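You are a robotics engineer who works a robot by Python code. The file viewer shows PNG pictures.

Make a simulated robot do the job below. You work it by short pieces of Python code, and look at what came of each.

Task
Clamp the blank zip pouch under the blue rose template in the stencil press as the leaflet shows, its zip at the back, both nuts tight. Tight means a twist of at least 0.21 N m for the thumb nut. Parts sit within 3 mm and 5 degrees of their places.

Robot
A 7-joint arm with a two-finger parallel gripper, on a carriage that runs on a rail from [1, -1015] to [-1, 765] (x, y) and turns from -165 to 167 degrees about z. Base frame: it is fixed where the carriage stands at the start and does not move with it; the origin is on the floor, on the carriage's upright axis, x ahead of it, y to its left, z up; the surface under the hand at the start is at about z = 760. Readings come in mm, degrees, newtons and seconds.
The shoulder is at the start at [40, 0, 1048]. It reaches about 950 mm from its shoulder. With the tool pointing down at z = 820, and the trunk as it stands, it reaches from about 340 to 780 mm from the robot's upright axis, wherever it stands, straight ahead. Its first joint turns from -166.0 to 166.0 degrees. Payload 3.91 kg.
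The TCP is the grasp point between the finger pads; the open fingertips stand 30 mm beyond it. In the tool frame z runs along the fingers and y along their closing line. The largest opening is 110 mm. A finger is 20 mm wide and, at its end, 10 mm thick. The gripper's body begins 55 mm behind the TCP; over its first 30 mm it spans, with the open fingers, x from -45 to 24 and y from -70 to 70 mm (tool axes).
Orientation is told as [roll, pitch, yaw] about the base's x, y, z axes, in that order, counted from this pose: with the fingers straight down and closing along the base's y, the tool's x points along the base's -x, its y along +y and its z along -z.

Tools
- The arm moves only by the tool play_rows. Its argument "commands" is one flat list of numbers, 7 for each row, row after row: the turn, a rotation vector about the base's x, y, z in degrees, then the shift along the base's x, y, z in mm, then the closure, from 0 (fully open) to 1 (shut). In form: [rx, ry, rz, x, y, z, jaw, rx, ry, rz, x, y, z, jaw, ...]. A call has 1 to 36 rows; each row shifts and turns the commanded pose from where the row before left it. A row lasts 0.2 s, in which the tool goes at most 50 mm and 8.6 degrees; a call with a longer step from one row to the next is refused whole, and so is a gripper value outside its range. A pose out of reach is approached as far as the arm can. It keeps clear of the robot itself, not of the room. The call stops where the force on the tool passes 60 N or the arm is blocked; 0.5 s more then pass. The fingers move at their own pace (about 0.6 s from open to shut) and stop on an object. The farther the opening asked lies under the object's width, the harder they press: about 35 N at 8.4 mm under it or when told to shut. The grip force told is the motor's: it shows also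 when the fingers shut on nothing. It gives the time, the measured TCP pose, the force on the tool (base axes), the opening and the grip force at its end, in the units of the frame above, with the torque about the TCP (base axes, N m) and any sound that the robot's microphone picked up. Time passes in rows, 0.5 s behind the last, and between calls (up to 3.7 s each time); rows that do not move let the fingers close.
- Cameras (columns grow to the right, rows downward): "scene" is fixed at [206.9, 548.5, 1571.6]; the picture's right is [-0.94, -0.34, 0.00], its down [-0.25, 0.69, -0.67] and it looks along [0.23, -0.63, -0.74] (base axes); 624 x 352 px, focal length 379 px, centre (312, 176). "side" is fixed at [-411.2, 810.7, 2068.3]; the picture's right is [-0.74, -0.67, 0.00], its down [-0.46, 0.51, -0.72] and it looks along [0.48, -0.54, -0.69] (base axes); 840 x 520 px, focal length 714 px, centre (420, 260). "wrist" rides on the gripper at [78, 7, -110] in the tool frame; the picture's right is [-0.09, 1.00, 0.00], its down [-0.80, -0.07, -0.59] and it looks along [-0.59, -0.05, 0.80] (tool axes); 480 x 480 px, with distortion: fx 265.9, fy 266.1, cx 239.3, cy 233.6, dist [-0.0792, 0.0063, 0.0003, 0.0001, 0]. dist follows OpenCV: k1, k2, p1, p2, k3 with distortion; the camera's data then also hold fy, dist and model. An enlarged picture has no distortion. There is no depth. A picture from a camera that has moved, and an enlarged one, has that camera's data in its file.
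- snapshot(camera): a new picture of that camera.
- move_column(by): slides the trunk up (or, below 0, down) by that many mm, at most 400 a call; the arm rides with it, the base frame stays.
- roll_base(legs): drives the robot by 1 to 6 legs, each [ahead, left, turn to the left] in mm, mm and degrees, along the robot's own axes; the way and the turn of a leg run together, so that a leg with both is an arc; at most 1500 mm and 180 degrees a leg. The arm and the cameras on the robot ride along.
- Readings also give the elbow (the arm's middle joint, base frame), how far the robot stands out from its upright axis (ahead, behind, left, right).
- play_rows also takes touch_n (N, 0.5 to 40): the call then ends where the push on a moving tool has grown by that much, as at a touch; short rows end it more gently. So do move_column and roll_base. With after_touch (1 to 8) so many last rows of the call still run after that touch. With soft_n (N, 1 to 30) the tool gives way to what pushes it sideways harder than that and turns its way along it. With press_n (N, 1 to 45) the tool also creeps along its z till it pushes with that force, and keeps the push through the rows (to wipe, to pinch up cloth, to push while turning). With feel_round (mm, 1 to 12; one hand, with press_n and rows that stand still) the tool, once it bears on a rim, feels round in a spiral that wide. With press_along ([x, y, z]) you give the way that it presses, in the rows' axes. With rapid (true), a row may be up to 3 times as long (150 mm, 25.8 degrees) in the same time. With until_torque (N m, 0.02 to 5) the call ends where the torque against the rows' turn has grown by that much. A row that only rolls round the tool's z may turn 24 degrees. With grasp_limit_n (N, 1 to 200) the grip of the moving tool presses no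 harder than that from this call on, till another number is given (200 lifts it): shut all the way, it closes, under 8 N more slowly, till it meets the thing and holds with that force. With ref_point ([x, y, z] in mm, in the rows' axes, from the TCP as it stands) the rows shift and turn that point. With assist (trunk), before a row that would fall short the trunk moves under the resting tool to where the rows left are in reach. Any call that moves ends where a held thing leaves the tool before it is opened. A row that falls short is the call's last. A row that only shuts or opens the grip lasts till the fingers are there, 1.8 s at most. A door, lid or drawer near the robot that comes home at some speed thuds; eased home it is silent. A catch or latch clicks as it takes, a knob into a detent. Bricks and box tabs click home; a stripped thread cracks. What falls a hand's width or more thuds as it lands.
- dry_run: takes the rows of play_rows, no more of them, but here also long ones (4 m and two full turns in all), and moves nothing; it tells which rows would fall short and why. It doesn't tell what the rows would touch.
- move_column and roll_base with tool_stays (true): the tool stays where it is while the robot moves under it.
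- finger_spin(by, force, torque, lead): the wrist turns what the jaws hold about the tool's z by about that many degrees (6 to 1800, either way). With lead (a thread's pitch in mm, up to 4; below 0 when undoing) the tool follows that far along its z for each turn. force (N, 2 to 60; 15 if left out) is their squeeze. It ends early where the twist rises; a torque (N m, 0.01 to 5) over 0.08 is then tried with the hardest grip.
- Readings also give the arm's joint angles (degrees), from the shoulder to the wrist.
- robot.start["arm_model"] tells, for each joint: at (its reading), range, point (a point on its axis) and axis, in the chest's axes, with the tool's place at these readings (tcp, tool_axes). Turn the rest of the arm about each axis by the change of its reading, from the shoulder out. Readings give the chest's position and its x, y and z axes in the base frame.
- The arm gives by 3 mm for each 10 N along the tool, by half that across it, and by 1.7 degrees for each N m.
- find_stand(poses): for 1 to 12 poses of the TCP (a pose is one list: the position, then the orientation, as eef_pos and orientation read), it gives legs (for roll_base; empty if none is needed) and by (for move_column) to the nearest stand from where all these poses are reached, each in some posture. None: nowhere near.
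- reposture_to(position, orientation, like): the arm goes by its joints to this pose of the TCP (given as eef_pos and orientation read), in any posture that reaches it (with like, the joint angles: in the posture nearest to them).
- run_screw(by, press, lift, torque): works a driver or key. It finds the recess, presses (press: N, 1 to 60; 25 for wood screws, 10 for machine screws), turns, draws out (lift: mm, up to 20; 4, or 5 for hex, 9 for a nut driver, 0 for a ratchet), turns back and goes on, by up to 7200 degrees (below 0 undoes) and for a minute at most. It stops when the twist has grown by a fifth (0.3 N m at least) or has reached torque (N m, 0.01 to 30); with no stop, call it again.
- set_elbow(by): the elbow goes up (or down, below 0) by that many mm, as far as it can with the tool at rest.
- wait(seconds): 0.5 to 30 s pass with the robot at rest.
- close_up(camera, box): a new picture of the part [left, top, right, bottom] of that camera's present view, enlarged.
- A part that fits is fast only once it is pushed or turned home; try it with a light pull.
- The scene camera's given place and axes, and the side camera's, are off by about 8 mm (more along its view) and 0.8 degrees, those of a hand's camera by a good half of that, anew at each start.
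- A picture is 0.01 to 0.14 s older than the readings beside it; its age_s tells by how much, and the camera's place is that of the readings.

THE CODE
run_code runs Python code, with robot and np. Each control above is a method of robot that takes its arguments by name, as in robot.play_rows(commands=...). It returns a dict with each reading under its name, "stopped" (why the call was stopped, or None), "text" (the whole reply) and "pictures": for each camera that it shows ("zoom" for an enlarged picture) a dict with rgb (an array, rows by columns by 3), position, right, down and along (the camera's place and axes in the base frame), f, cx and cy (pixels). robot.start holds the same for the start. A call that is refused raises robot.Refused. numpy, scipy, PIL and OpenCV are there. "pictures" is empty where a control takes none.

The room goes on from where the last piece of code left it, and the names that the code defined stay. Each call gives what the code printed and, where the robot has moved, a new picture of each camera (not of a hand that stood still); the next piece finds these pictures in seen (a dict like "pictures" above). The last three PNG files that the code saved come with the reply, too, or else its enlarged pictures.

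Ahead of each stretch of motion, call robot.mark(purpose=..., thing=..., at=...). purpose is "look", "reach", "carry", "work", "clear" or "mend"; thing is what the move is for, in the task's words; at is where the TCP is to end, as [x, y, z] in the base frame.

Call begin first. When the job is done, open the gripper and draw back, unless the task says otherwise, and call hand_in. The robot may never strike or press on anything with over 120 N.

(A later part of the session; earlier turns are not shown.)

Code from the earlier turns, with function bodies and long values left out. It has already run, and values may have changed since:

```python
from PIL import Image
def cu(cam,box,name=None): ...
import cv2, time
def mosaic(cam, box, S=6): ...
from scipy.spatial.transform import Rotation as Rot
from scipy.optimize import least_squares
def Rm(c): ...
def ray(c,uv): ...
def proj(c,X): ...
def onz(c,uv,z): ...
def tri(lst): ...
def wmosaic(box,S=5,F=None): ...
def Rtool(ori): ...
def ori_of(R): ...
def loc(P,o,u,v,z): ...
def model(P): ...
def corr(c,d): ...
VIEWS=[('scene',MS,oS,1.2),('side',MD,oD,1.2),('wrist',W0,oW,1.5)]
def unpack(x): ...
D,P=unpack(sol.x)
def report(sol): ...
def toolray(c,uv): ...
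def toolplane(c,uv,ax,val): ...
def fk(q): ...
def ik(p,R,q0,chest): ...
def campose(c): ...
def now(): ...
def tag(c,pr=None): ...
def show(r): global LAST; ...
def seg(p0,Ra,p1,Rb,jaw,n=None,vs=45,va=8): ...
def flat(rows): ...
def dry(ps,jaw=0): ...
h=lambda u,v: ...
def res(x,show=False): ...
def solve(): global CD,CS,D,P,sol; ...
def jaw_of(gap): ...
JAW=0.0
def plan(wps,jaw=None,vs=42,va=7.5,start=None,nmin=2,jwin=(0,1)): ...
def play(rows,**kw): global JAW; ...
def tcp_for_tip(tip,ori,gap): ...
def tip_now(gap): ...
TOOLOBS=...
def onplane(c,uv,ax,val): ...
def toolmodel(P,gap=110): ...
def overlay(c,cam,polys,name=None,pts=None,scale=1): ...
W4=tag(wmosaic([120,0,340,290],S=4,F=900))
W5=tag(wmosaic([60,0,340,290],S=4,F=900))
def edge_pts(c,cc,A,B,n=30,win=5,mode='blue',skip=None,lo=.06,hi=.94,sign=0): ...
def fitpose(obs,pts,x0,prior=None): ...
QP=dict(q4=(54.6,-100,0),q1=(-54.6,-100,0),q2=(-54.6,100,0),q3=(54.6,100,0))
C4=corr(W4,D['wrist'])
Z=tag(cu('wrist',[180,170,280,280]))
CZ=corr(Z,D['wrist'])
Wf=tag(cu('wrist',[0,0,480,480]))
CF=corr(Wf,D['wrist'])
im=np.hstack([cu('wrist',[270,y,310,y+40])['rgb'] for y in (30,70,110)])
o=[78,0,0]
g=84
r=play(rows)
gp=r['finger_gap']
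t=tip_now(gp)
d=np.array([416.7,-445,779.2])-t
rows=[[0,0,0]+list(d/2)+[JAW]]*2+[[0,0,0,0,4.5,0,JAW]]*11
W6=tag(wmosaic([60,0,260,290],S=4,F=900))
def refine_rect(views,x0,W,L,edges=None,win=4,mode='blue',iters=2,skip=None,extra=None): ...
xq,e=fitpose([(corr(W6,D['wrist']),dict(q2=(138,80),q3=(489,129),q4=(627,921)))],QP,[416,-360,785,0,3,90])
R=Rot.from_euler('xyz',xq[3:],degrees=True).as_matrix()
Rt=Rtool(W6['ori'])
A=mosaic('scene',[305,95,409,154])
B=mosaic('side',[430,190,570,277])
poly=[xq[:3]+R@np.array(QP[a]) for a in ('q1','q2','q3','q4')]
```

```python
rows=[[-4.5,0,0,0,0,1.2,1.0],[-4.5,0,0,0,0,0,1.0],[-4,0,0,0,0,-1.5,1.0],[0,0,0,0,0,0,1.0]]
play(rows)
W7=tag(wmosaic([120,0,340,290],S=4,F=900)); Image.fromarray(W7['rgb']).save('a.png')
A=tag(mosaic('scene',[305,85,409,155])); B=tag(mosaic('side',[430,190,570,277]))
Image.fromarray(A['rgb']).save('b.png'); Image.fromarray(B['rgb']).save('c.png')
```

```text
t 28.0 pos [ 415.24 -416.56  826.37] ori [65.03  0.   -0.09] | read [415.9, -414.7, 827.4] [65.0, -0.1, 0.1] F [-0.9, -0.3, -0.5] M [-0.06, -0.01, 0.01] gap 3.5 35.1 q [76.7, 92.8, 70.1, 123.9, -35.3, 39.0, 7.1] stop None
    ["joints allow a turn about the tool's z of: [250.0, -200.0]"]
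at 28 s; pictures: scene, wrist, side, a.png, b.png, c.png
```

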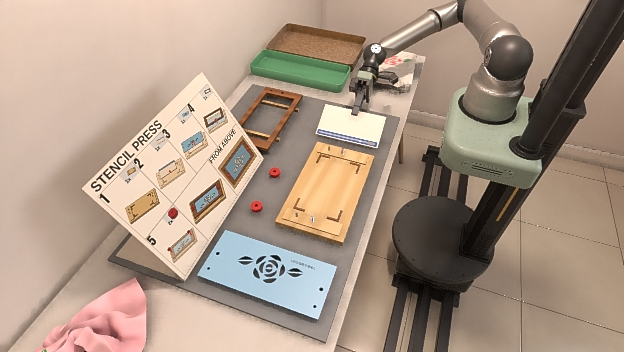

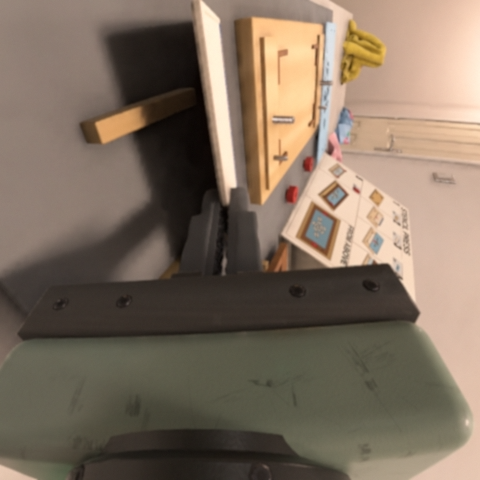

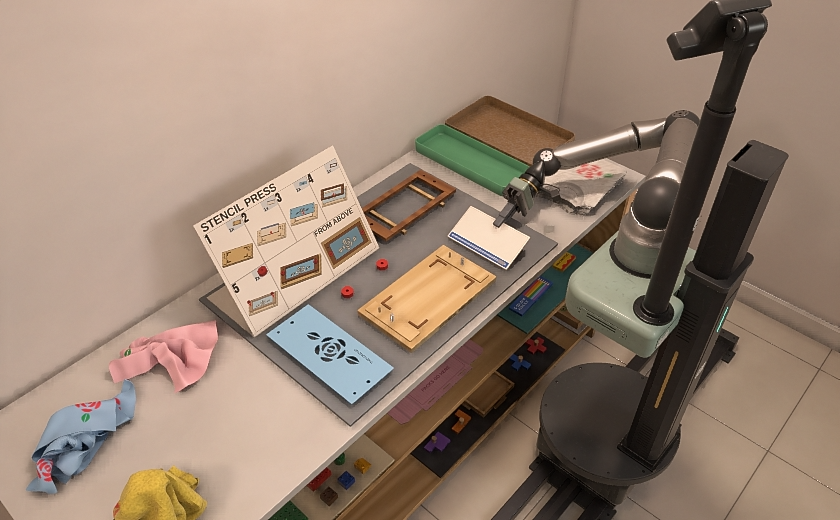

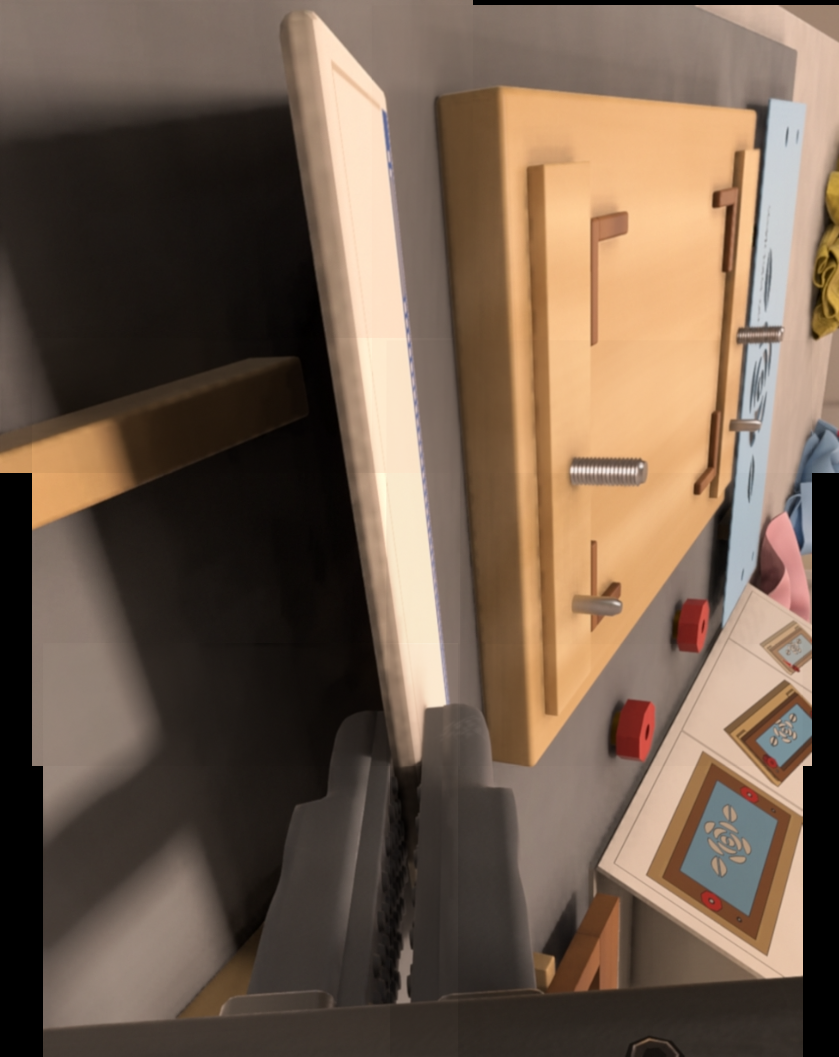

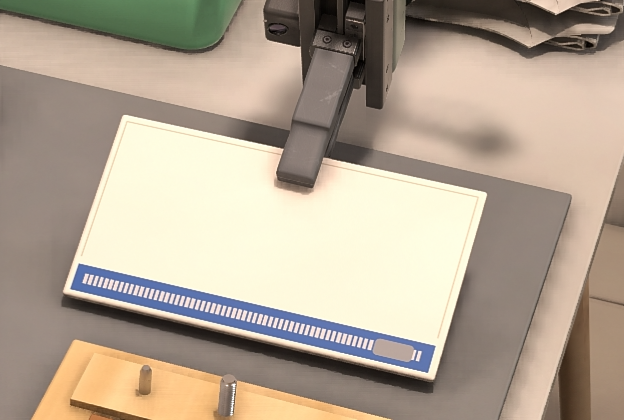

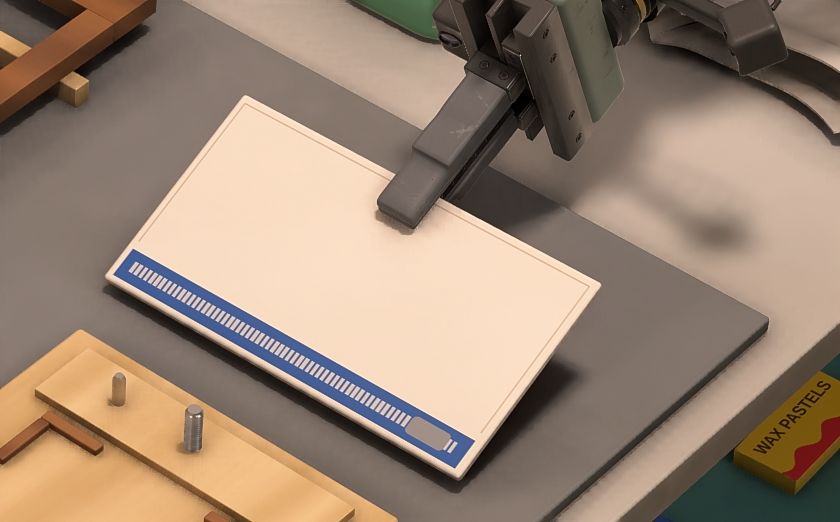

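```python
xq,e=fitpose([(corr(A,D['scene']),dict(q1=(124,115),q2=(487,193),q3=(433,380),q4=(63,291))),(corr(B,D['side']),dict(q1=(245,95),q2=(601,284),q3=(458,477),q4=(105,273))),(corr(W7,D['wrist']),dict(q2=(311,11),q3=(384,97)))],QP,[416,-360,800,0,25,90]); print(xq,e)
def intool(x,c,u):
    R=Rot.from_euler('xyz',x[3:],degrees=True).as_matrix(); return Rtool(c['ori']).T@(x[:3]+R@np.array(u,float)-c['tcp'])
print(intool(xq,A,[-55,0,0]),intool(xq,A,[55,0,0]))
far=intool(xq,A,[55,0,-4])
o=[65,0,-90]; hov=np.array([456,-104.9,800])-Rtool(o)@far; print(hov)
robot.mark(purpose="carry",thing="blank zip pouch",at=[float(hov[0]+4),float(hov[1]),float(hov[2]-14)])
rows=plan([[416,-408,885,65,0,0],[440,-230,900,65,0,-15],[405,-125,895,65,0,-58],[hov[0]+6,hov[1],878,65,0,-88],list(hov)+o],vs=32,va=6)
t=robot.dry_run(commands=flat(rows))['text']; print(len(rows),t)
if 'every row' in t: play(rows)
A=tag(mosaic('scene',[265,120,410,255])); B=tag(mosaic('side',[350,225,520,360]))
Image.fromarray(A['rgb']).save('a.png'); Image.fromarray(B['rgb']).save('b.png')
W8=tag(wmosaic([60,0,340,290],S=4,F=900)); Image.fromarray(W8['rgb']).save('c.png')
```

```text
[ 416.4  -357.8   801.1     0.19   24.43   90.63] [ 1.66 -1.34  1.26  1.15  0.53 -0.45  0.88 -0.8   1.98 -0.83  1.07  2.2  -0.49  0.81  0.49  1.09  0.52  1.87  0.05 -1.53]
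[-1.7   1.38  8.95] [ -0.45   2.42 118.94]
[ 348.84 -104.45  851.71]
23 every row is in reach
t 33.1 pos [ 348.36 -103.23  849.93] ori [ 65.02   0.16 -89.69] | read [349.1, -103.4, 851.7] [65.1, 0.1, -89.7] F [0.5, 0.5, 0.0] M [0.03, 0.04, -0.03] gap 3.5 34.7 q [-27.1, 64.5, 51.8, 124.6, 57.6, -101.9, 63.1] stop None
    ["joints allow a turn about the tool's z of: [120.0, -250.0]"]
at 33 s; pictures: scene, wrist, side, a.png, b.png, c.png
```

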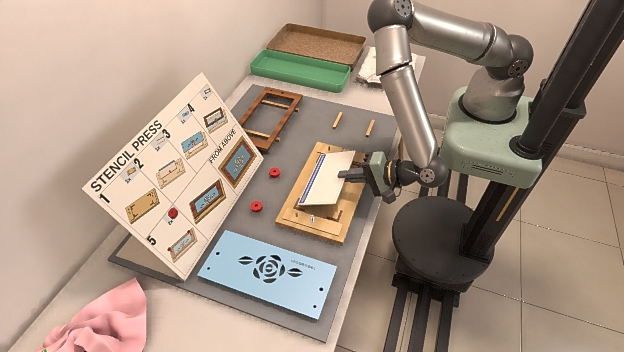

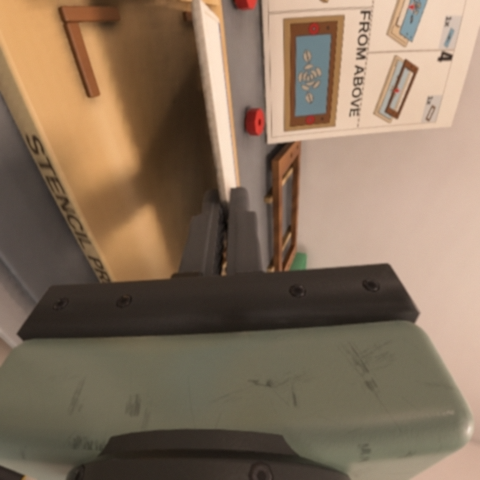

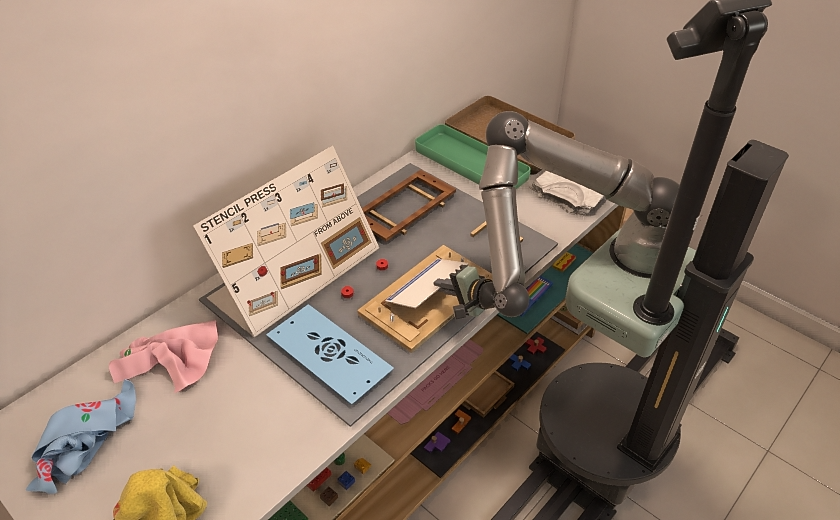

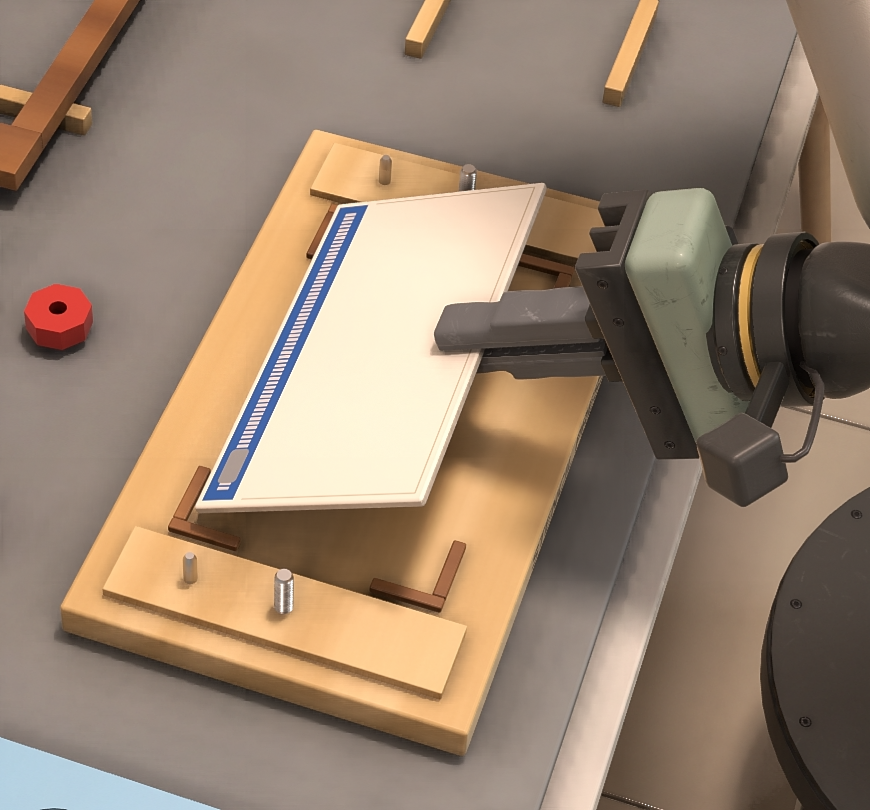

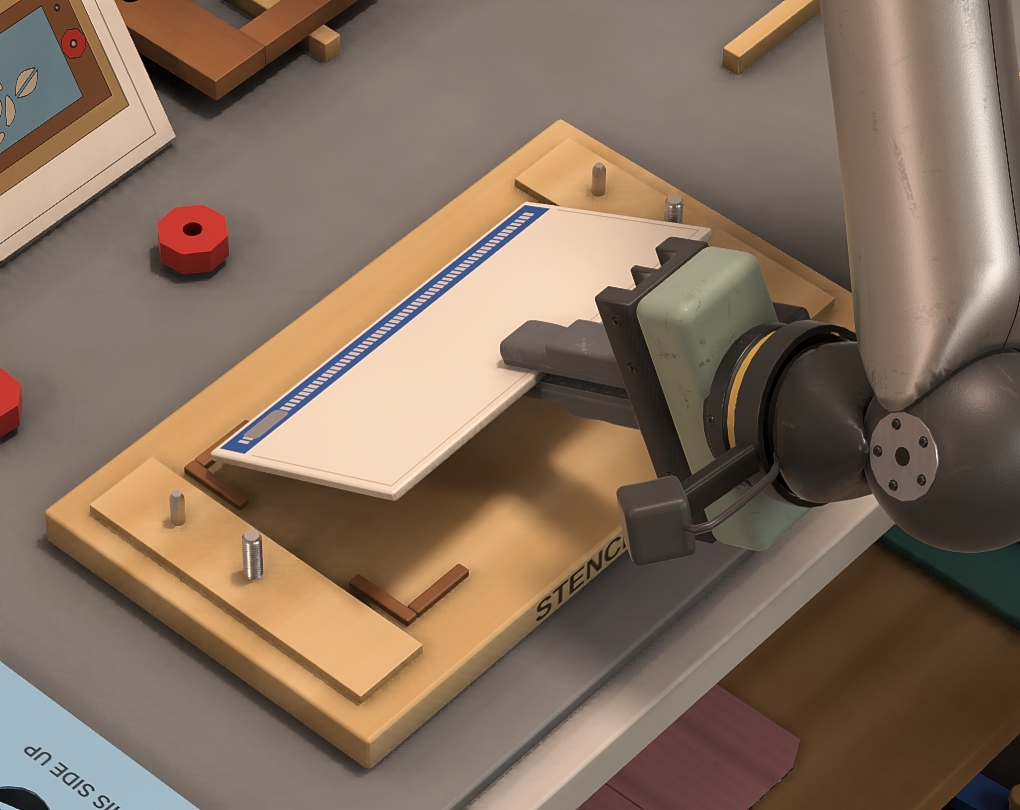

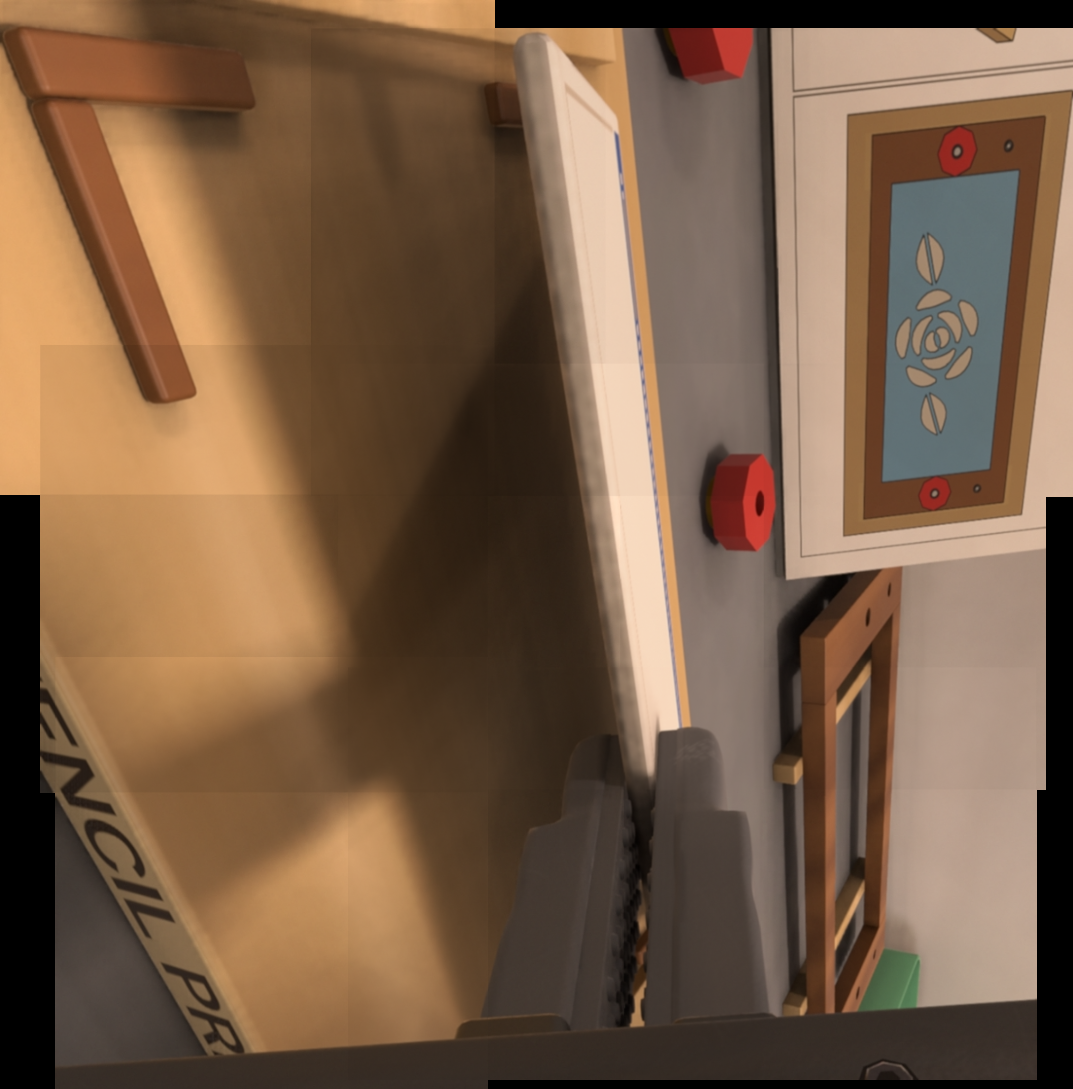

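```python
A8,B8=A,B
TOOLOBS+=[('scene',A8,dict(g1=(603,283),g2=(619,321),g3=(654,409),g4=(669,444)),1),('side',B8,dict(g1=(617,321),g2=(632,366)),1)]
VIEWS.append(('wrist',W8,dict(nR=(759,502),f3=(825,639),fhB2=(868,616),fhS2=(888,588)),1.2))
VIEWS.append(('wrist',W5,dict(nR=(745,732),nL=(821,626),sR=(640,477),sL=(872,335),pR=(642,608),pL=(860,426),tB=(866,98),tC=(924,100),tA=(859,625),thBn=(897,134),thSn=(914,133),thBf=(884,574),thSf=(897,556),r2=(490,181),r1=(588,714),k2=(584,230),k1=(640,631),b2=(426,106),b1=(566,765)),1.3))
solve()
cA,cB=corr(A8,D['scene']),corr(B8,D['side'])
xq,e=fitpose([(cA,dict(q4=(338,204),q1=(546,183),q2=(423,501),q3=(195,507))),(cB,dict(q4=(526,202),q1=(712,229),q2=(393,493),q3=(211,453))),(corr(W8,D['wrist']),dict(q2=(545,34),q3=(616,120)))],QP,[405,-105,825,0,25,0]); print(xq,e)
print(intool(xq,A8,[-55,0,0]),intool(xq,A8,[55,0,0]))
R=Rot.from_euler('xyz',xq[3:],degrees=True).as_matrix()
for u in ([55,-100,-4],[55,100,-4]): print(xq[:3]+R@u)
C8=corr(W8,D['wrist']); zk=P['bz']+4
print('front-left stop inner corner',onz(C8,(92,101),zk),onz(C8,(255,103),zk),onz(C8,(196,390),zk),'outer',onz(C8,(18,29),zk),onz(C8,(245,54),zk),onz(C8,(157,394),zk))
print('stop height',onplane(C8,(497,124),1,-3.5),onplane(C8,(507,121),1,-3.5))
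```

```text
scene {'r2': (0.0, 3.6)} 0.8606265990981847
side {'q3': (-2.5, 0.1), 'm4': (-0.3, -2.8), 'k1': (1.1, -3.8), 'k2': (-0.6, -2.8)} 0.9303226092886567
wrist {'b2': (4.8, 1.6), 'b4': (-4.2, -0.3), 'k4': (-3.6, -0.2)} 1.6513656235765655
wrist {'sR': (2.8, 3.3), 'f2': (4.3, 0.6), 'm2': (5.3, 0.8), 'k2': (3.1, 0.6)} 1.7116624865060268
side {} 1.2197653819308696
wrist {'b2b': (-2.4, 0.4), 'sR': (-2.5, -1.2)} 1.2068370610718253
wrist {} 3.290501428956701
wrist {} 1.2130553739904297
wrist {'tA': (-0.1, 2.8), 'b2': (3.0, 1.4)} 1.1920293497918546
tool wrist [ 1.03 -3.41  2.72 -3.2   0.37 -1.83  0.27  2.59 -0.68 -2.56 -0.09 -1.57]
tool side [-0.65  0.31 -0.27  0.12 -0.09  0.28  0.06 -0.01  0.36  0.48  0.32  0.2   0.46  0.37  0.11  1.2 ]
tool side [-1.44 -0.26 -0.53 -0.26 -0.2  -0.4   0.17 -0.28 -0.51 -0.27 -0.89 -0.41  0.63 -0.72 -0.6  -0.4 ]
tool scene [-0.94 -0.13 -0.74 -0.03]
tool wrist [ 1.61  0.57  1.99 -2.55]
tool side [-0.37  1.36  0.04  0.2   0.02  0.65  0.41 -0.27  0.66  0.41  1.02 -0.45 -0.42  0.73  0.34  0.21]
tool scene [-0.62  0.5  -0.08  0.61 -0.19 -1.01 -0.59 -1.29]
tool scene [ 0.18  0.32 -0.05  0.26  1.74  0.81  1.18  0.57]
tool side [0.66 0.47 1.55 1.22]
{'scene': array([-11.71,   2.56,  -7.42,   0.25,   0.31,  -0.52]), 'side': array([ -5.46,   0.35, -17.3 ,   0.1 ,  -0.25,  -0.23]), 'wrist': array([ 5.65,  0.13, -7.88,  0.05,  0.1 ,  0.28])}
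{'bx': (403.9, 0.2), 'by': (-104.2, 0.2), 'ba': (0.2, 0.0), 'bz': (785.3, 0.3), 'bL': (320.7, 0.4), 'bW': (180.1, 0.2), 'sD': (261.6, 0.3), 'sH': (28.2, 0.3), 'pX': (42.4, 0.2), 'pH': (21.9, 0.3), 'rH': (5.4, 0.3), 'rO': (148.8, 0.2), 'rI': (112.8, 0.2), 'rW': (150.0, 0.2), 'kH': (5.3, 0.3), 'kL': (106.6, 0.2), 'kW': (61.9, 0.2), 'tx': (453.5, 0.3), 'ty': (187.6, 0.4), 'ta': (90.2, 0.1), 'tz': (781.3, 0.4), 'tL': (293.2, 0.4), 'tW': (132.3, 0.4), 'fx': (691.3, 0.4), 'fy': (-320.0, 0.3), 'fa': (0.1, 0.1), 'fz': (791.7, 0.4), 'fL': (293.0, 0.6), 'fW': (140.5, 0.6), 'fH': (12.1, 0.7), 'qx': (414.5, 0.3), 'qy': (-395.9, 0.3), 'qa': (90.1, 0.1), 'qz': (784.6, 0.3), 'qL': (199.9, 0.3), 'qW': (109.3, 0.4), 'nRx': (566.4, 0.4), 'nRy': (-102.7, 0.4), 'nLx': (561.0, 0.4), 'nLy': (26.9, 0.5), 'nz': (784.9, 0.4), 'mx': (553.3, 0.4), 'my': (-102.8, 0.4), 'ma': (0.2, 0.0), 'mz': (768.9, 0.4), 'mL': (782.3, 0.7), 'mW': (550.0, 0.6), 'gx': (23.3, 0.2), 'g1': (46.3, 0.2), 'g2': (25.4, 0.1), 'gz': (-66.1, 0.2), 'hx': (5.6, 0.1), 'hy': (16.8, 0.3), 'hz': (-50.6, 0.3), 'fw': (9.8, 0.2), 'tipz': (28.8, 0.3), 'tipg': (1.5, 0.2), 'ox': (0.7, 0.2), 'oy': (0.1, 0.2)}
[ 407.35 -103.04  824.66    0.33   24.7     1.22] [ 1.97 -0.56  0.21 -0.01 -1.88 -0.2  -0.21 -0.82  1.65 -1.37  0.28  0.3  -0.76  1.67 -0.52 -0.75  0.35  1.23 -1.23 -2.93]
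[-0.93  1.73  9.15] [  0.54   2.27 119.14]
[ 457.53 -201.97  797.52]
[453.74  -2.   798.57]
front-left stop inner corner [347.75  -2.52 789.27] [373.77  -1.64 789.27] [347.53 -33.05 789.27] outer [341.66   3.28 789.27] [374.49   3.48 789.27] [341.3  -32.57 789.27]
stop height [420.35  -3.5  797.58] [418.86  -3.5  800.69]
at 33 s; pictures: none, as the robot has not moved
```

```python
def obj_move(x,xt):
    """tool pose that takes the held thing from pose x to pose xt"""
    p,R=now(); Ra=Rot.from_euler('xyz',x[3:],degrees=True).as_matrix(); Rb=Rot.from_euler('xyz',xt[3:],degrees=True).as_matrix()
    dR=Rb@Ra.T; return np.r_[np.array(xt[:3])+dR@(p-x[:3]),ori_of(dR@R)]
def pose_from_point(u,Xw,eul):
    return np.r_[np.array(Xw)-Rot.from_euler('xyz',eul,degrees=True).as_matrix()@np.array(u,float),eul]
w1=obj_move(xq,pose_from_point([55,0,-4],[456.3,-104.0,793.5],[0,24.7,0.2]))
w2=obj_move(xq,pose_from_point([55,0,-4],[457.2,-104.0,786.2],[0,24.7,0.2]))
print(w1,w2)
rows=plan([w1,w2],vs=2.5,va=0.6)
play(rows,touch_n=3)
A=tag(mosaic('scene',[265,120,410,255])); B=tag(mosaic('side',[350,225,520,360]))
def carried(x,c0,c1):
    dR=Rtool(c1['ori'])@Rtool(c0['ori']).T
    return np.r_[c1['tcp']+dR@(x[:3]-c0['tcp']),Rot.from_matrix(dR@Rot.from_euler('xyz',x[3:],degrees=True).as_matrix()).as_euler('xyz',degrees=True)]
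def W(x,u): return x[:3]+Rot.from_euler('xyz',x[3:],degrees=True).as_matrix()@np.array(u,float)
x2=carried(xq,A8,A); print(x2,W(x2,[55,-100,-4]),W(x2,[55,100,-4]))
def crops(items,name,r=45,s=5):
    ims=[]
    for c,cam,X in items:
        u,v=np.round(proj(corr(c,D[cam]),X)).astype(int); im=np.pad(c['rgb'],((r,r),(r,r),(0,0)))[v:v+2*r,u:u+2*r]
        ims.append(cv2.resize(im,None,fx=s,fy=s,interpolation=cv2.INTER_CUBIC))
    n=(len(ims)+1)//2; ims+= [ims[0]*0]*(2*n-len(ims))
    Image.fromarray(np.vstack([np.hstack(ims[:n]),np.hstack(ims[n:])])).save(name)
crops([(c,cam,W(x2,[50,v,0])) for c,cam in((A,'scene'),(B,'side')) for v in(100,-100)],'a.png',r=60,s=4)
```

```text
[ 349.02 -103.32  845.39   65.02   -0.14  -90.58] [ 349.92 -103.32  838.09   65.02   -0.14  -90.58]
t 34.6 pos [ 348.78 -104.45  839.9 ] ori [ 65.23  -0.35 -90.91] | read [349.9, -103.6, 839.0] [65.3, -0.4, -90.8] F [-1.3, -0.1, 0.3] M [-0.1, -0.02, -0.02] gap 3.5 35.1 q [-30.1, 63.6, 48.1, 123.2, 59.7, -99.8, 65.2] stop None
    ["joints allow a turn about the tool's z of: [120.0, -250.0]"]
[ 407.85 -105.73  814.85   -0.24   24.49   -0.23] [ 456.02 -205.94  788.79] [456.47  -5.94 788.04]
at 35 s; pictures: scene, wrist, side, a.png
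```

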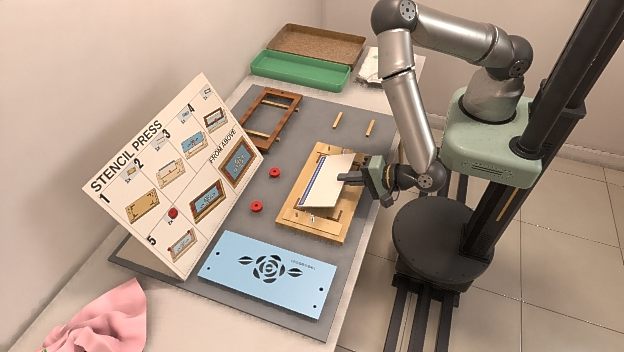

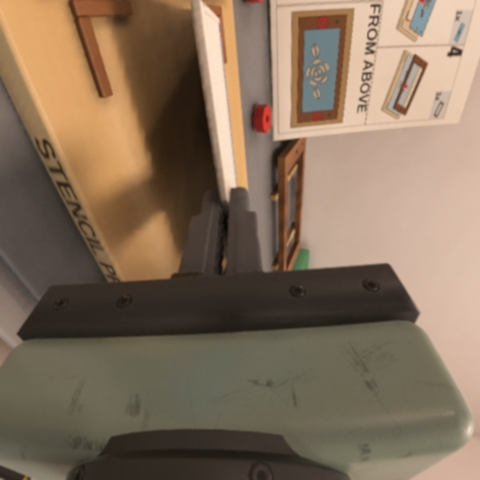

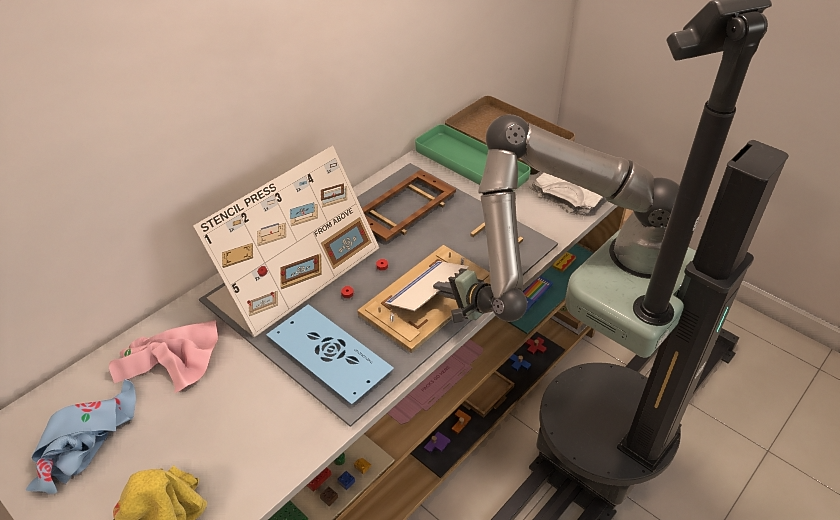

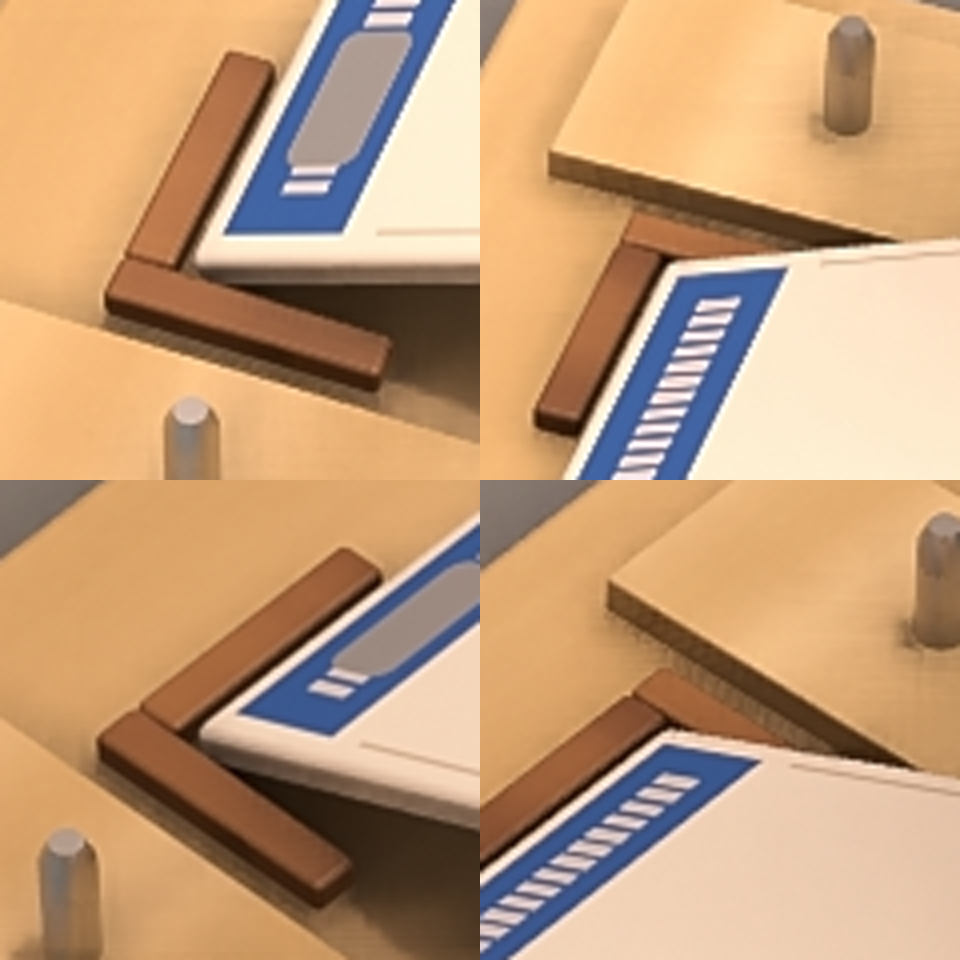

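```python
w1=obj_move(x2,pose_from_point([55,0,-4],[456.8,-104.0,788.5],[0,24.6,0.2]))
w2=obj_move(x2,pose_from_point([55,0,-4],[457.2,-104.0,786.3],[0,24.6,0.2]))
rows=plan([w1,w2],vs=1.0,va=0.3)
play(rows)
A=tag(mosaic('scene',[265,120,410,255])); B=tag(mosaic('side',[350,225,520,360]))
x2=carried(xq,A8,A); print(x2,W(x2,[55,-100,-4]),W(x2,[55,100,-4]))
crops([(c,cam,W(x2,[50,v,0])) for c,cam in((A,'scene'),(B,'side')) for v in(100,-100)],'a.png',r=60,s=4)
```

```text
t 35.8 pos [ 349.23 -101.96  837.54] ori [ 65.5   -0.27 -90.84] | read [351.4, -102.2, 838.5] [65.5, -0.3, -90.9] F [-3.1, -2.0, 2.4] M [-0.18, -0.2, -0.26] gap 3.5 34.8 q [-30.4, 63.8, 47.8, 123.0, 59.5, -100.0, 65.4] stop None
    ["joints allow a turn about the tool's z of: [120.0, -250.0]"]
[ 408.41 -103.14  812.76   -0.15   24.22   -0.12] [ 456.83 -203.25  786.79] [457.03  -3.25 786.3 ]
at 36 s; pictures: scene, wrist, side, a.png
```

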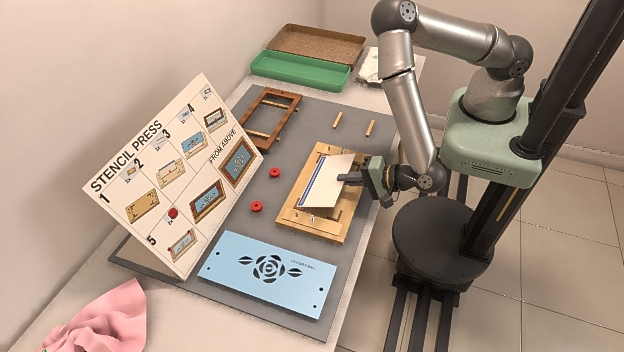

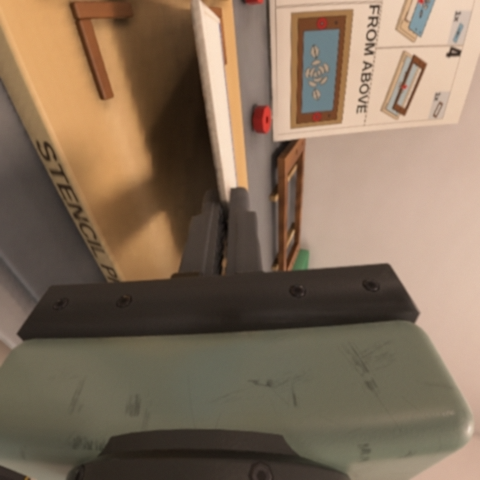

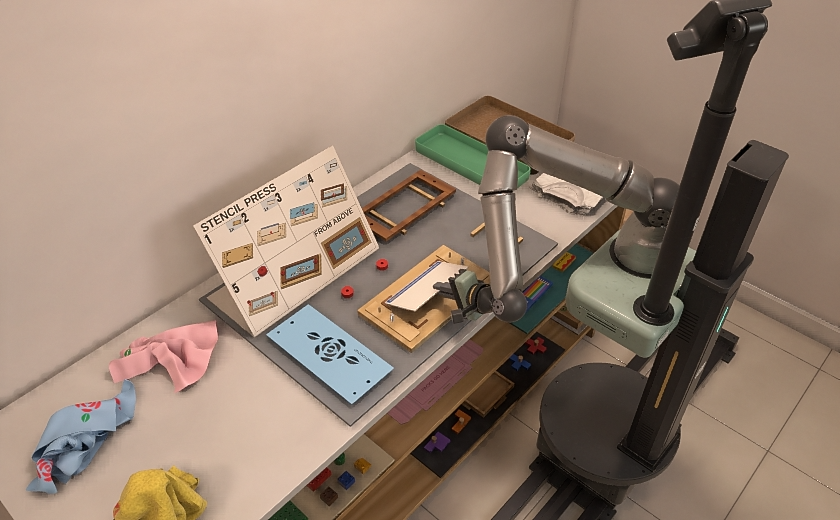

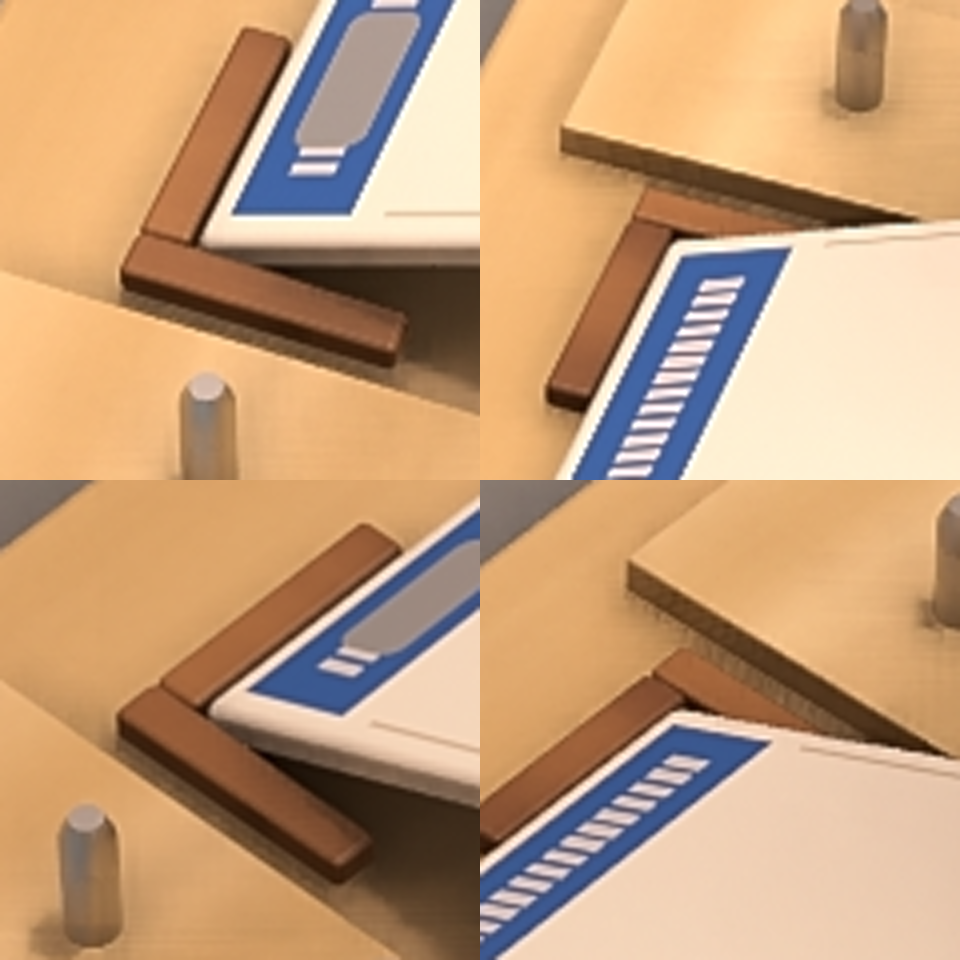

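```python
p,R=now(); g=36; Et=np.array([-0.9,-g/2,9.15]); E0=p+R@Et; print('E0',E0)
F=np.array([458.8,-104.4,785.3]); 
def Epose(beta,alpha):
    o=[90-alpha,0,-90.6]; E=F+110*np.array([-np.cos(np.radians(beta)),0,np.sin(np.radians(beta))]); return np.r_[E-Rtool(o)@Et,o]
w=[Epose(14.8,34),Epose(12.5,44)]; print(w, 'tip',w[-1][:3]+Rtool(w[-1][3:])@[0,-g/2-10,30])
JAW=jaw_of(g)
rows=[[0,0,0,0,0,0,jaw_of(g)]]+plan(w,vs=4,va=3)
t=robot.dry_run(commands=flat(rows))['text']; print(len(rows),t)
r=play(rows); print('tip',tip_now(r['finger_gap']))
A=tag(mosaic('scene',[265,120,410,255])); B=tag(mosaic('side',[350,225,520,360]))
Image.fromarray(A['rgb']).save('a.png'); Image.fromarray(B['rgb']).save('b.png')
cu('wrist',[60,0,340,280],'c.png');
```

```text
E0 [ 350.07 -102.97  817.37]
[array([ 354.94, -103.53,  833.44,   56.  ,    0.  ,  -90.6 ]), array([ 357.34, -103.56,  828.41,   46.  ,    0.  ,  -90.6 ])] tip [ 359.47 -103.58  787.43]
9 every row is in reach
t 38.4 pos [ 359.3  -105.11  828.56] ori [ 45.69   0.24 -90.44] | read [361.0, -103.9, 828.6] [45.7, 0.3, -90.6] F [-0.8, 0.1, -0.9] M [-0.03, 0.01, -0.04] gap 35.5 0.0 q [-19.2, 61.3, 55.8, 122.6, 66.5, -82.1, 54.9] stop None
    ["joints allow a turn about the tool's z of: [140.0, -230.0]"]
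tip [ 368.36 -105.04  794.9 ]
at 38 s; pictures: scene, wrist, side, a.png, b.png, c.png
```

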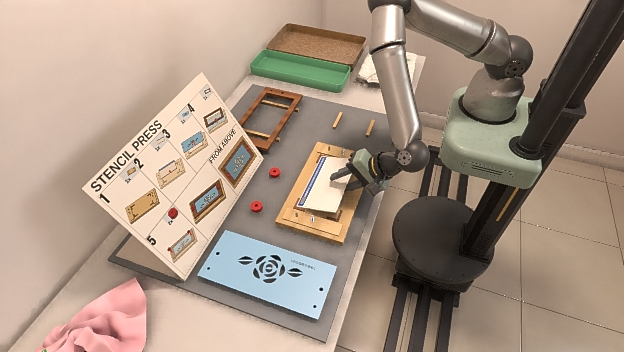

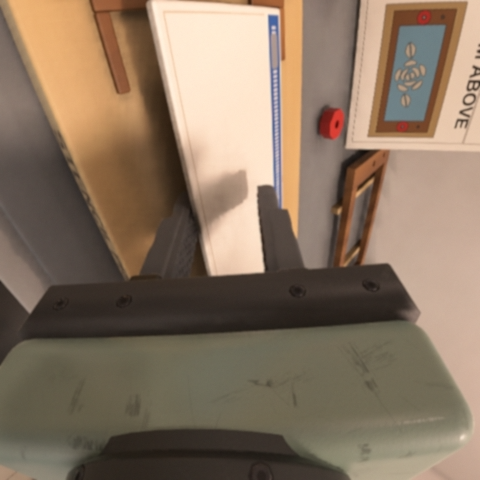

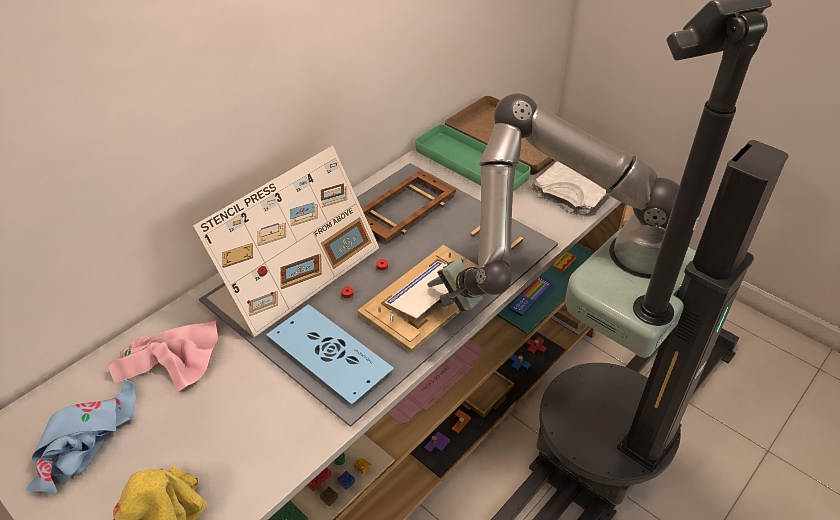

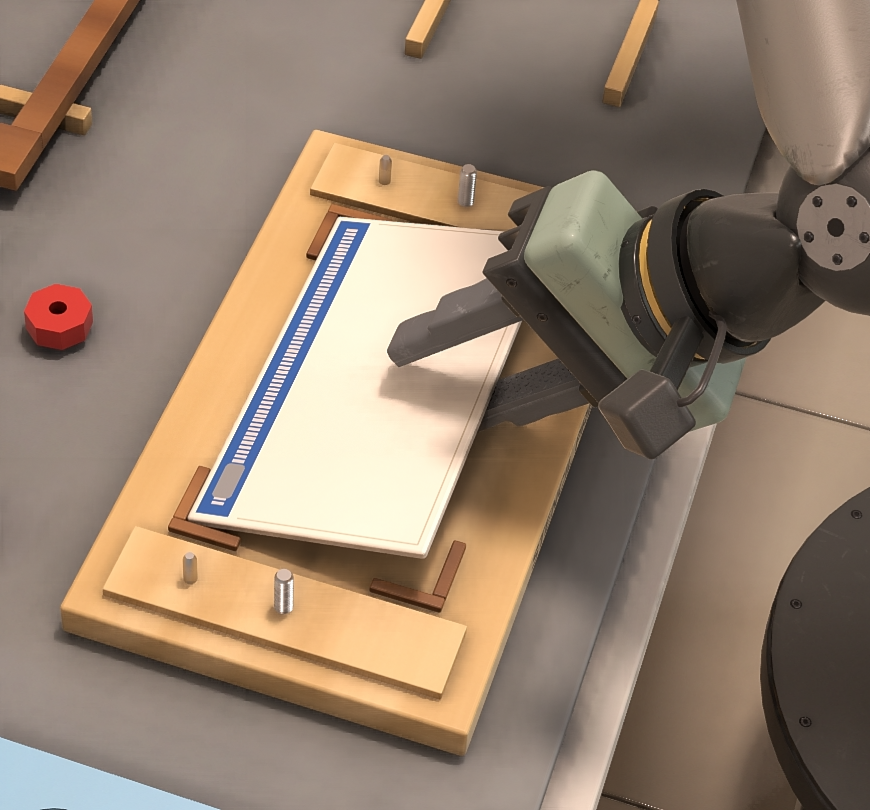

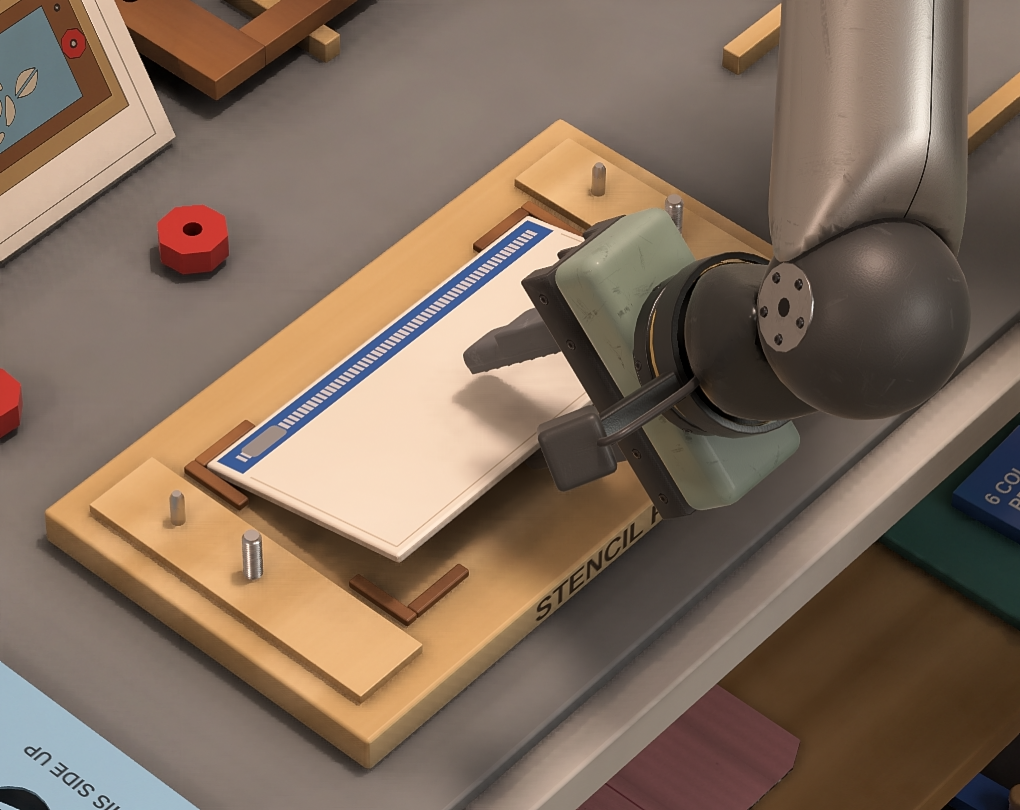

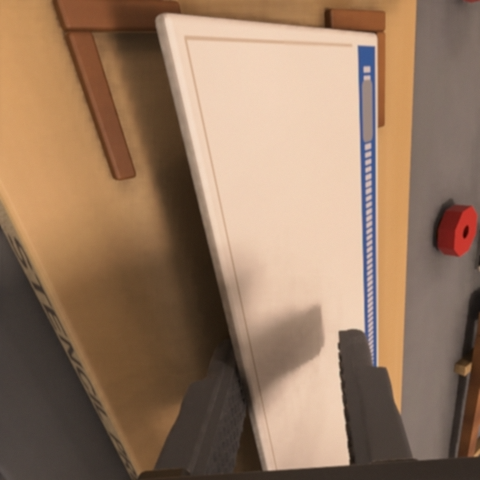

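```python
cA,cB=corr(A,D['scene']),corr(B,D['side'])
x3,e=fitpose([(cA,dict(q4=(336,216),q2=(427,553),q3=(189,515))),(cB,dict(q4=(528,216),q2=(401,556),q3=(207,464)))],QP,[405,-105,800,0,12,0]); print(x3,e)
dy=float(np.clip(-104.4-W(x3,[-55,0,0])[1],-1.5,1.5)); print(dy)
TOOLOBS+=[('scene',A,dict(g1=(511,282),g2=(542,317)),1),('side',B,dict(g1=(543,299),g2=(570,345),g3=(636,454),g4=(663,498)),1)]
rows=[[0,0,0,-2,dy/4,-0.25,JAW]]*4+[[0,0,0,-2.5,0,0,JAW]]*8
r=play(rows); print('tip',tip_now(r['finger_gap']))
A=tag(mosaic('scene',[265,120,410,255])); B=tag(mosaic('side',[350,225,520,360]))
Image.fromarray(A['rgb']).save('a.png'); Image.fromarray(B['rgb']).save('b.png')
cu('wrist',[60,0,340,280],'c.png');
```

```text
[ 406.16 -104.2   802.31    0.51   11.86    0.62] [ 1.26  0.64 -0.65 -0.6  -0.17  0.94 -1.13 -0.57  0.27  0.55  0.77 -0.89]
0.3836506364118577
t 41.1 pos [ 330.   -103.94  827.67] ori [ 45.73   0.28 -90.42] | read [330.5, -103.1, 828.9] [45.9, 0.3, -90.2] F [-0.5, 0.7, 0.3] M [-0.02, -0.01, 0.01] gap 35.5 0.0 q [-21.7, 62.2, 57.0, 124.5, 67.9, -85.3, 58.1] stop None
    ["joints allow a turn about the tool's z of: [130.0, -240.0]"]
tip [ 339.09 -103.84  794.02]
at 41 s; pictures: scene, wrist, side, a.png, b.png, c.png
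```

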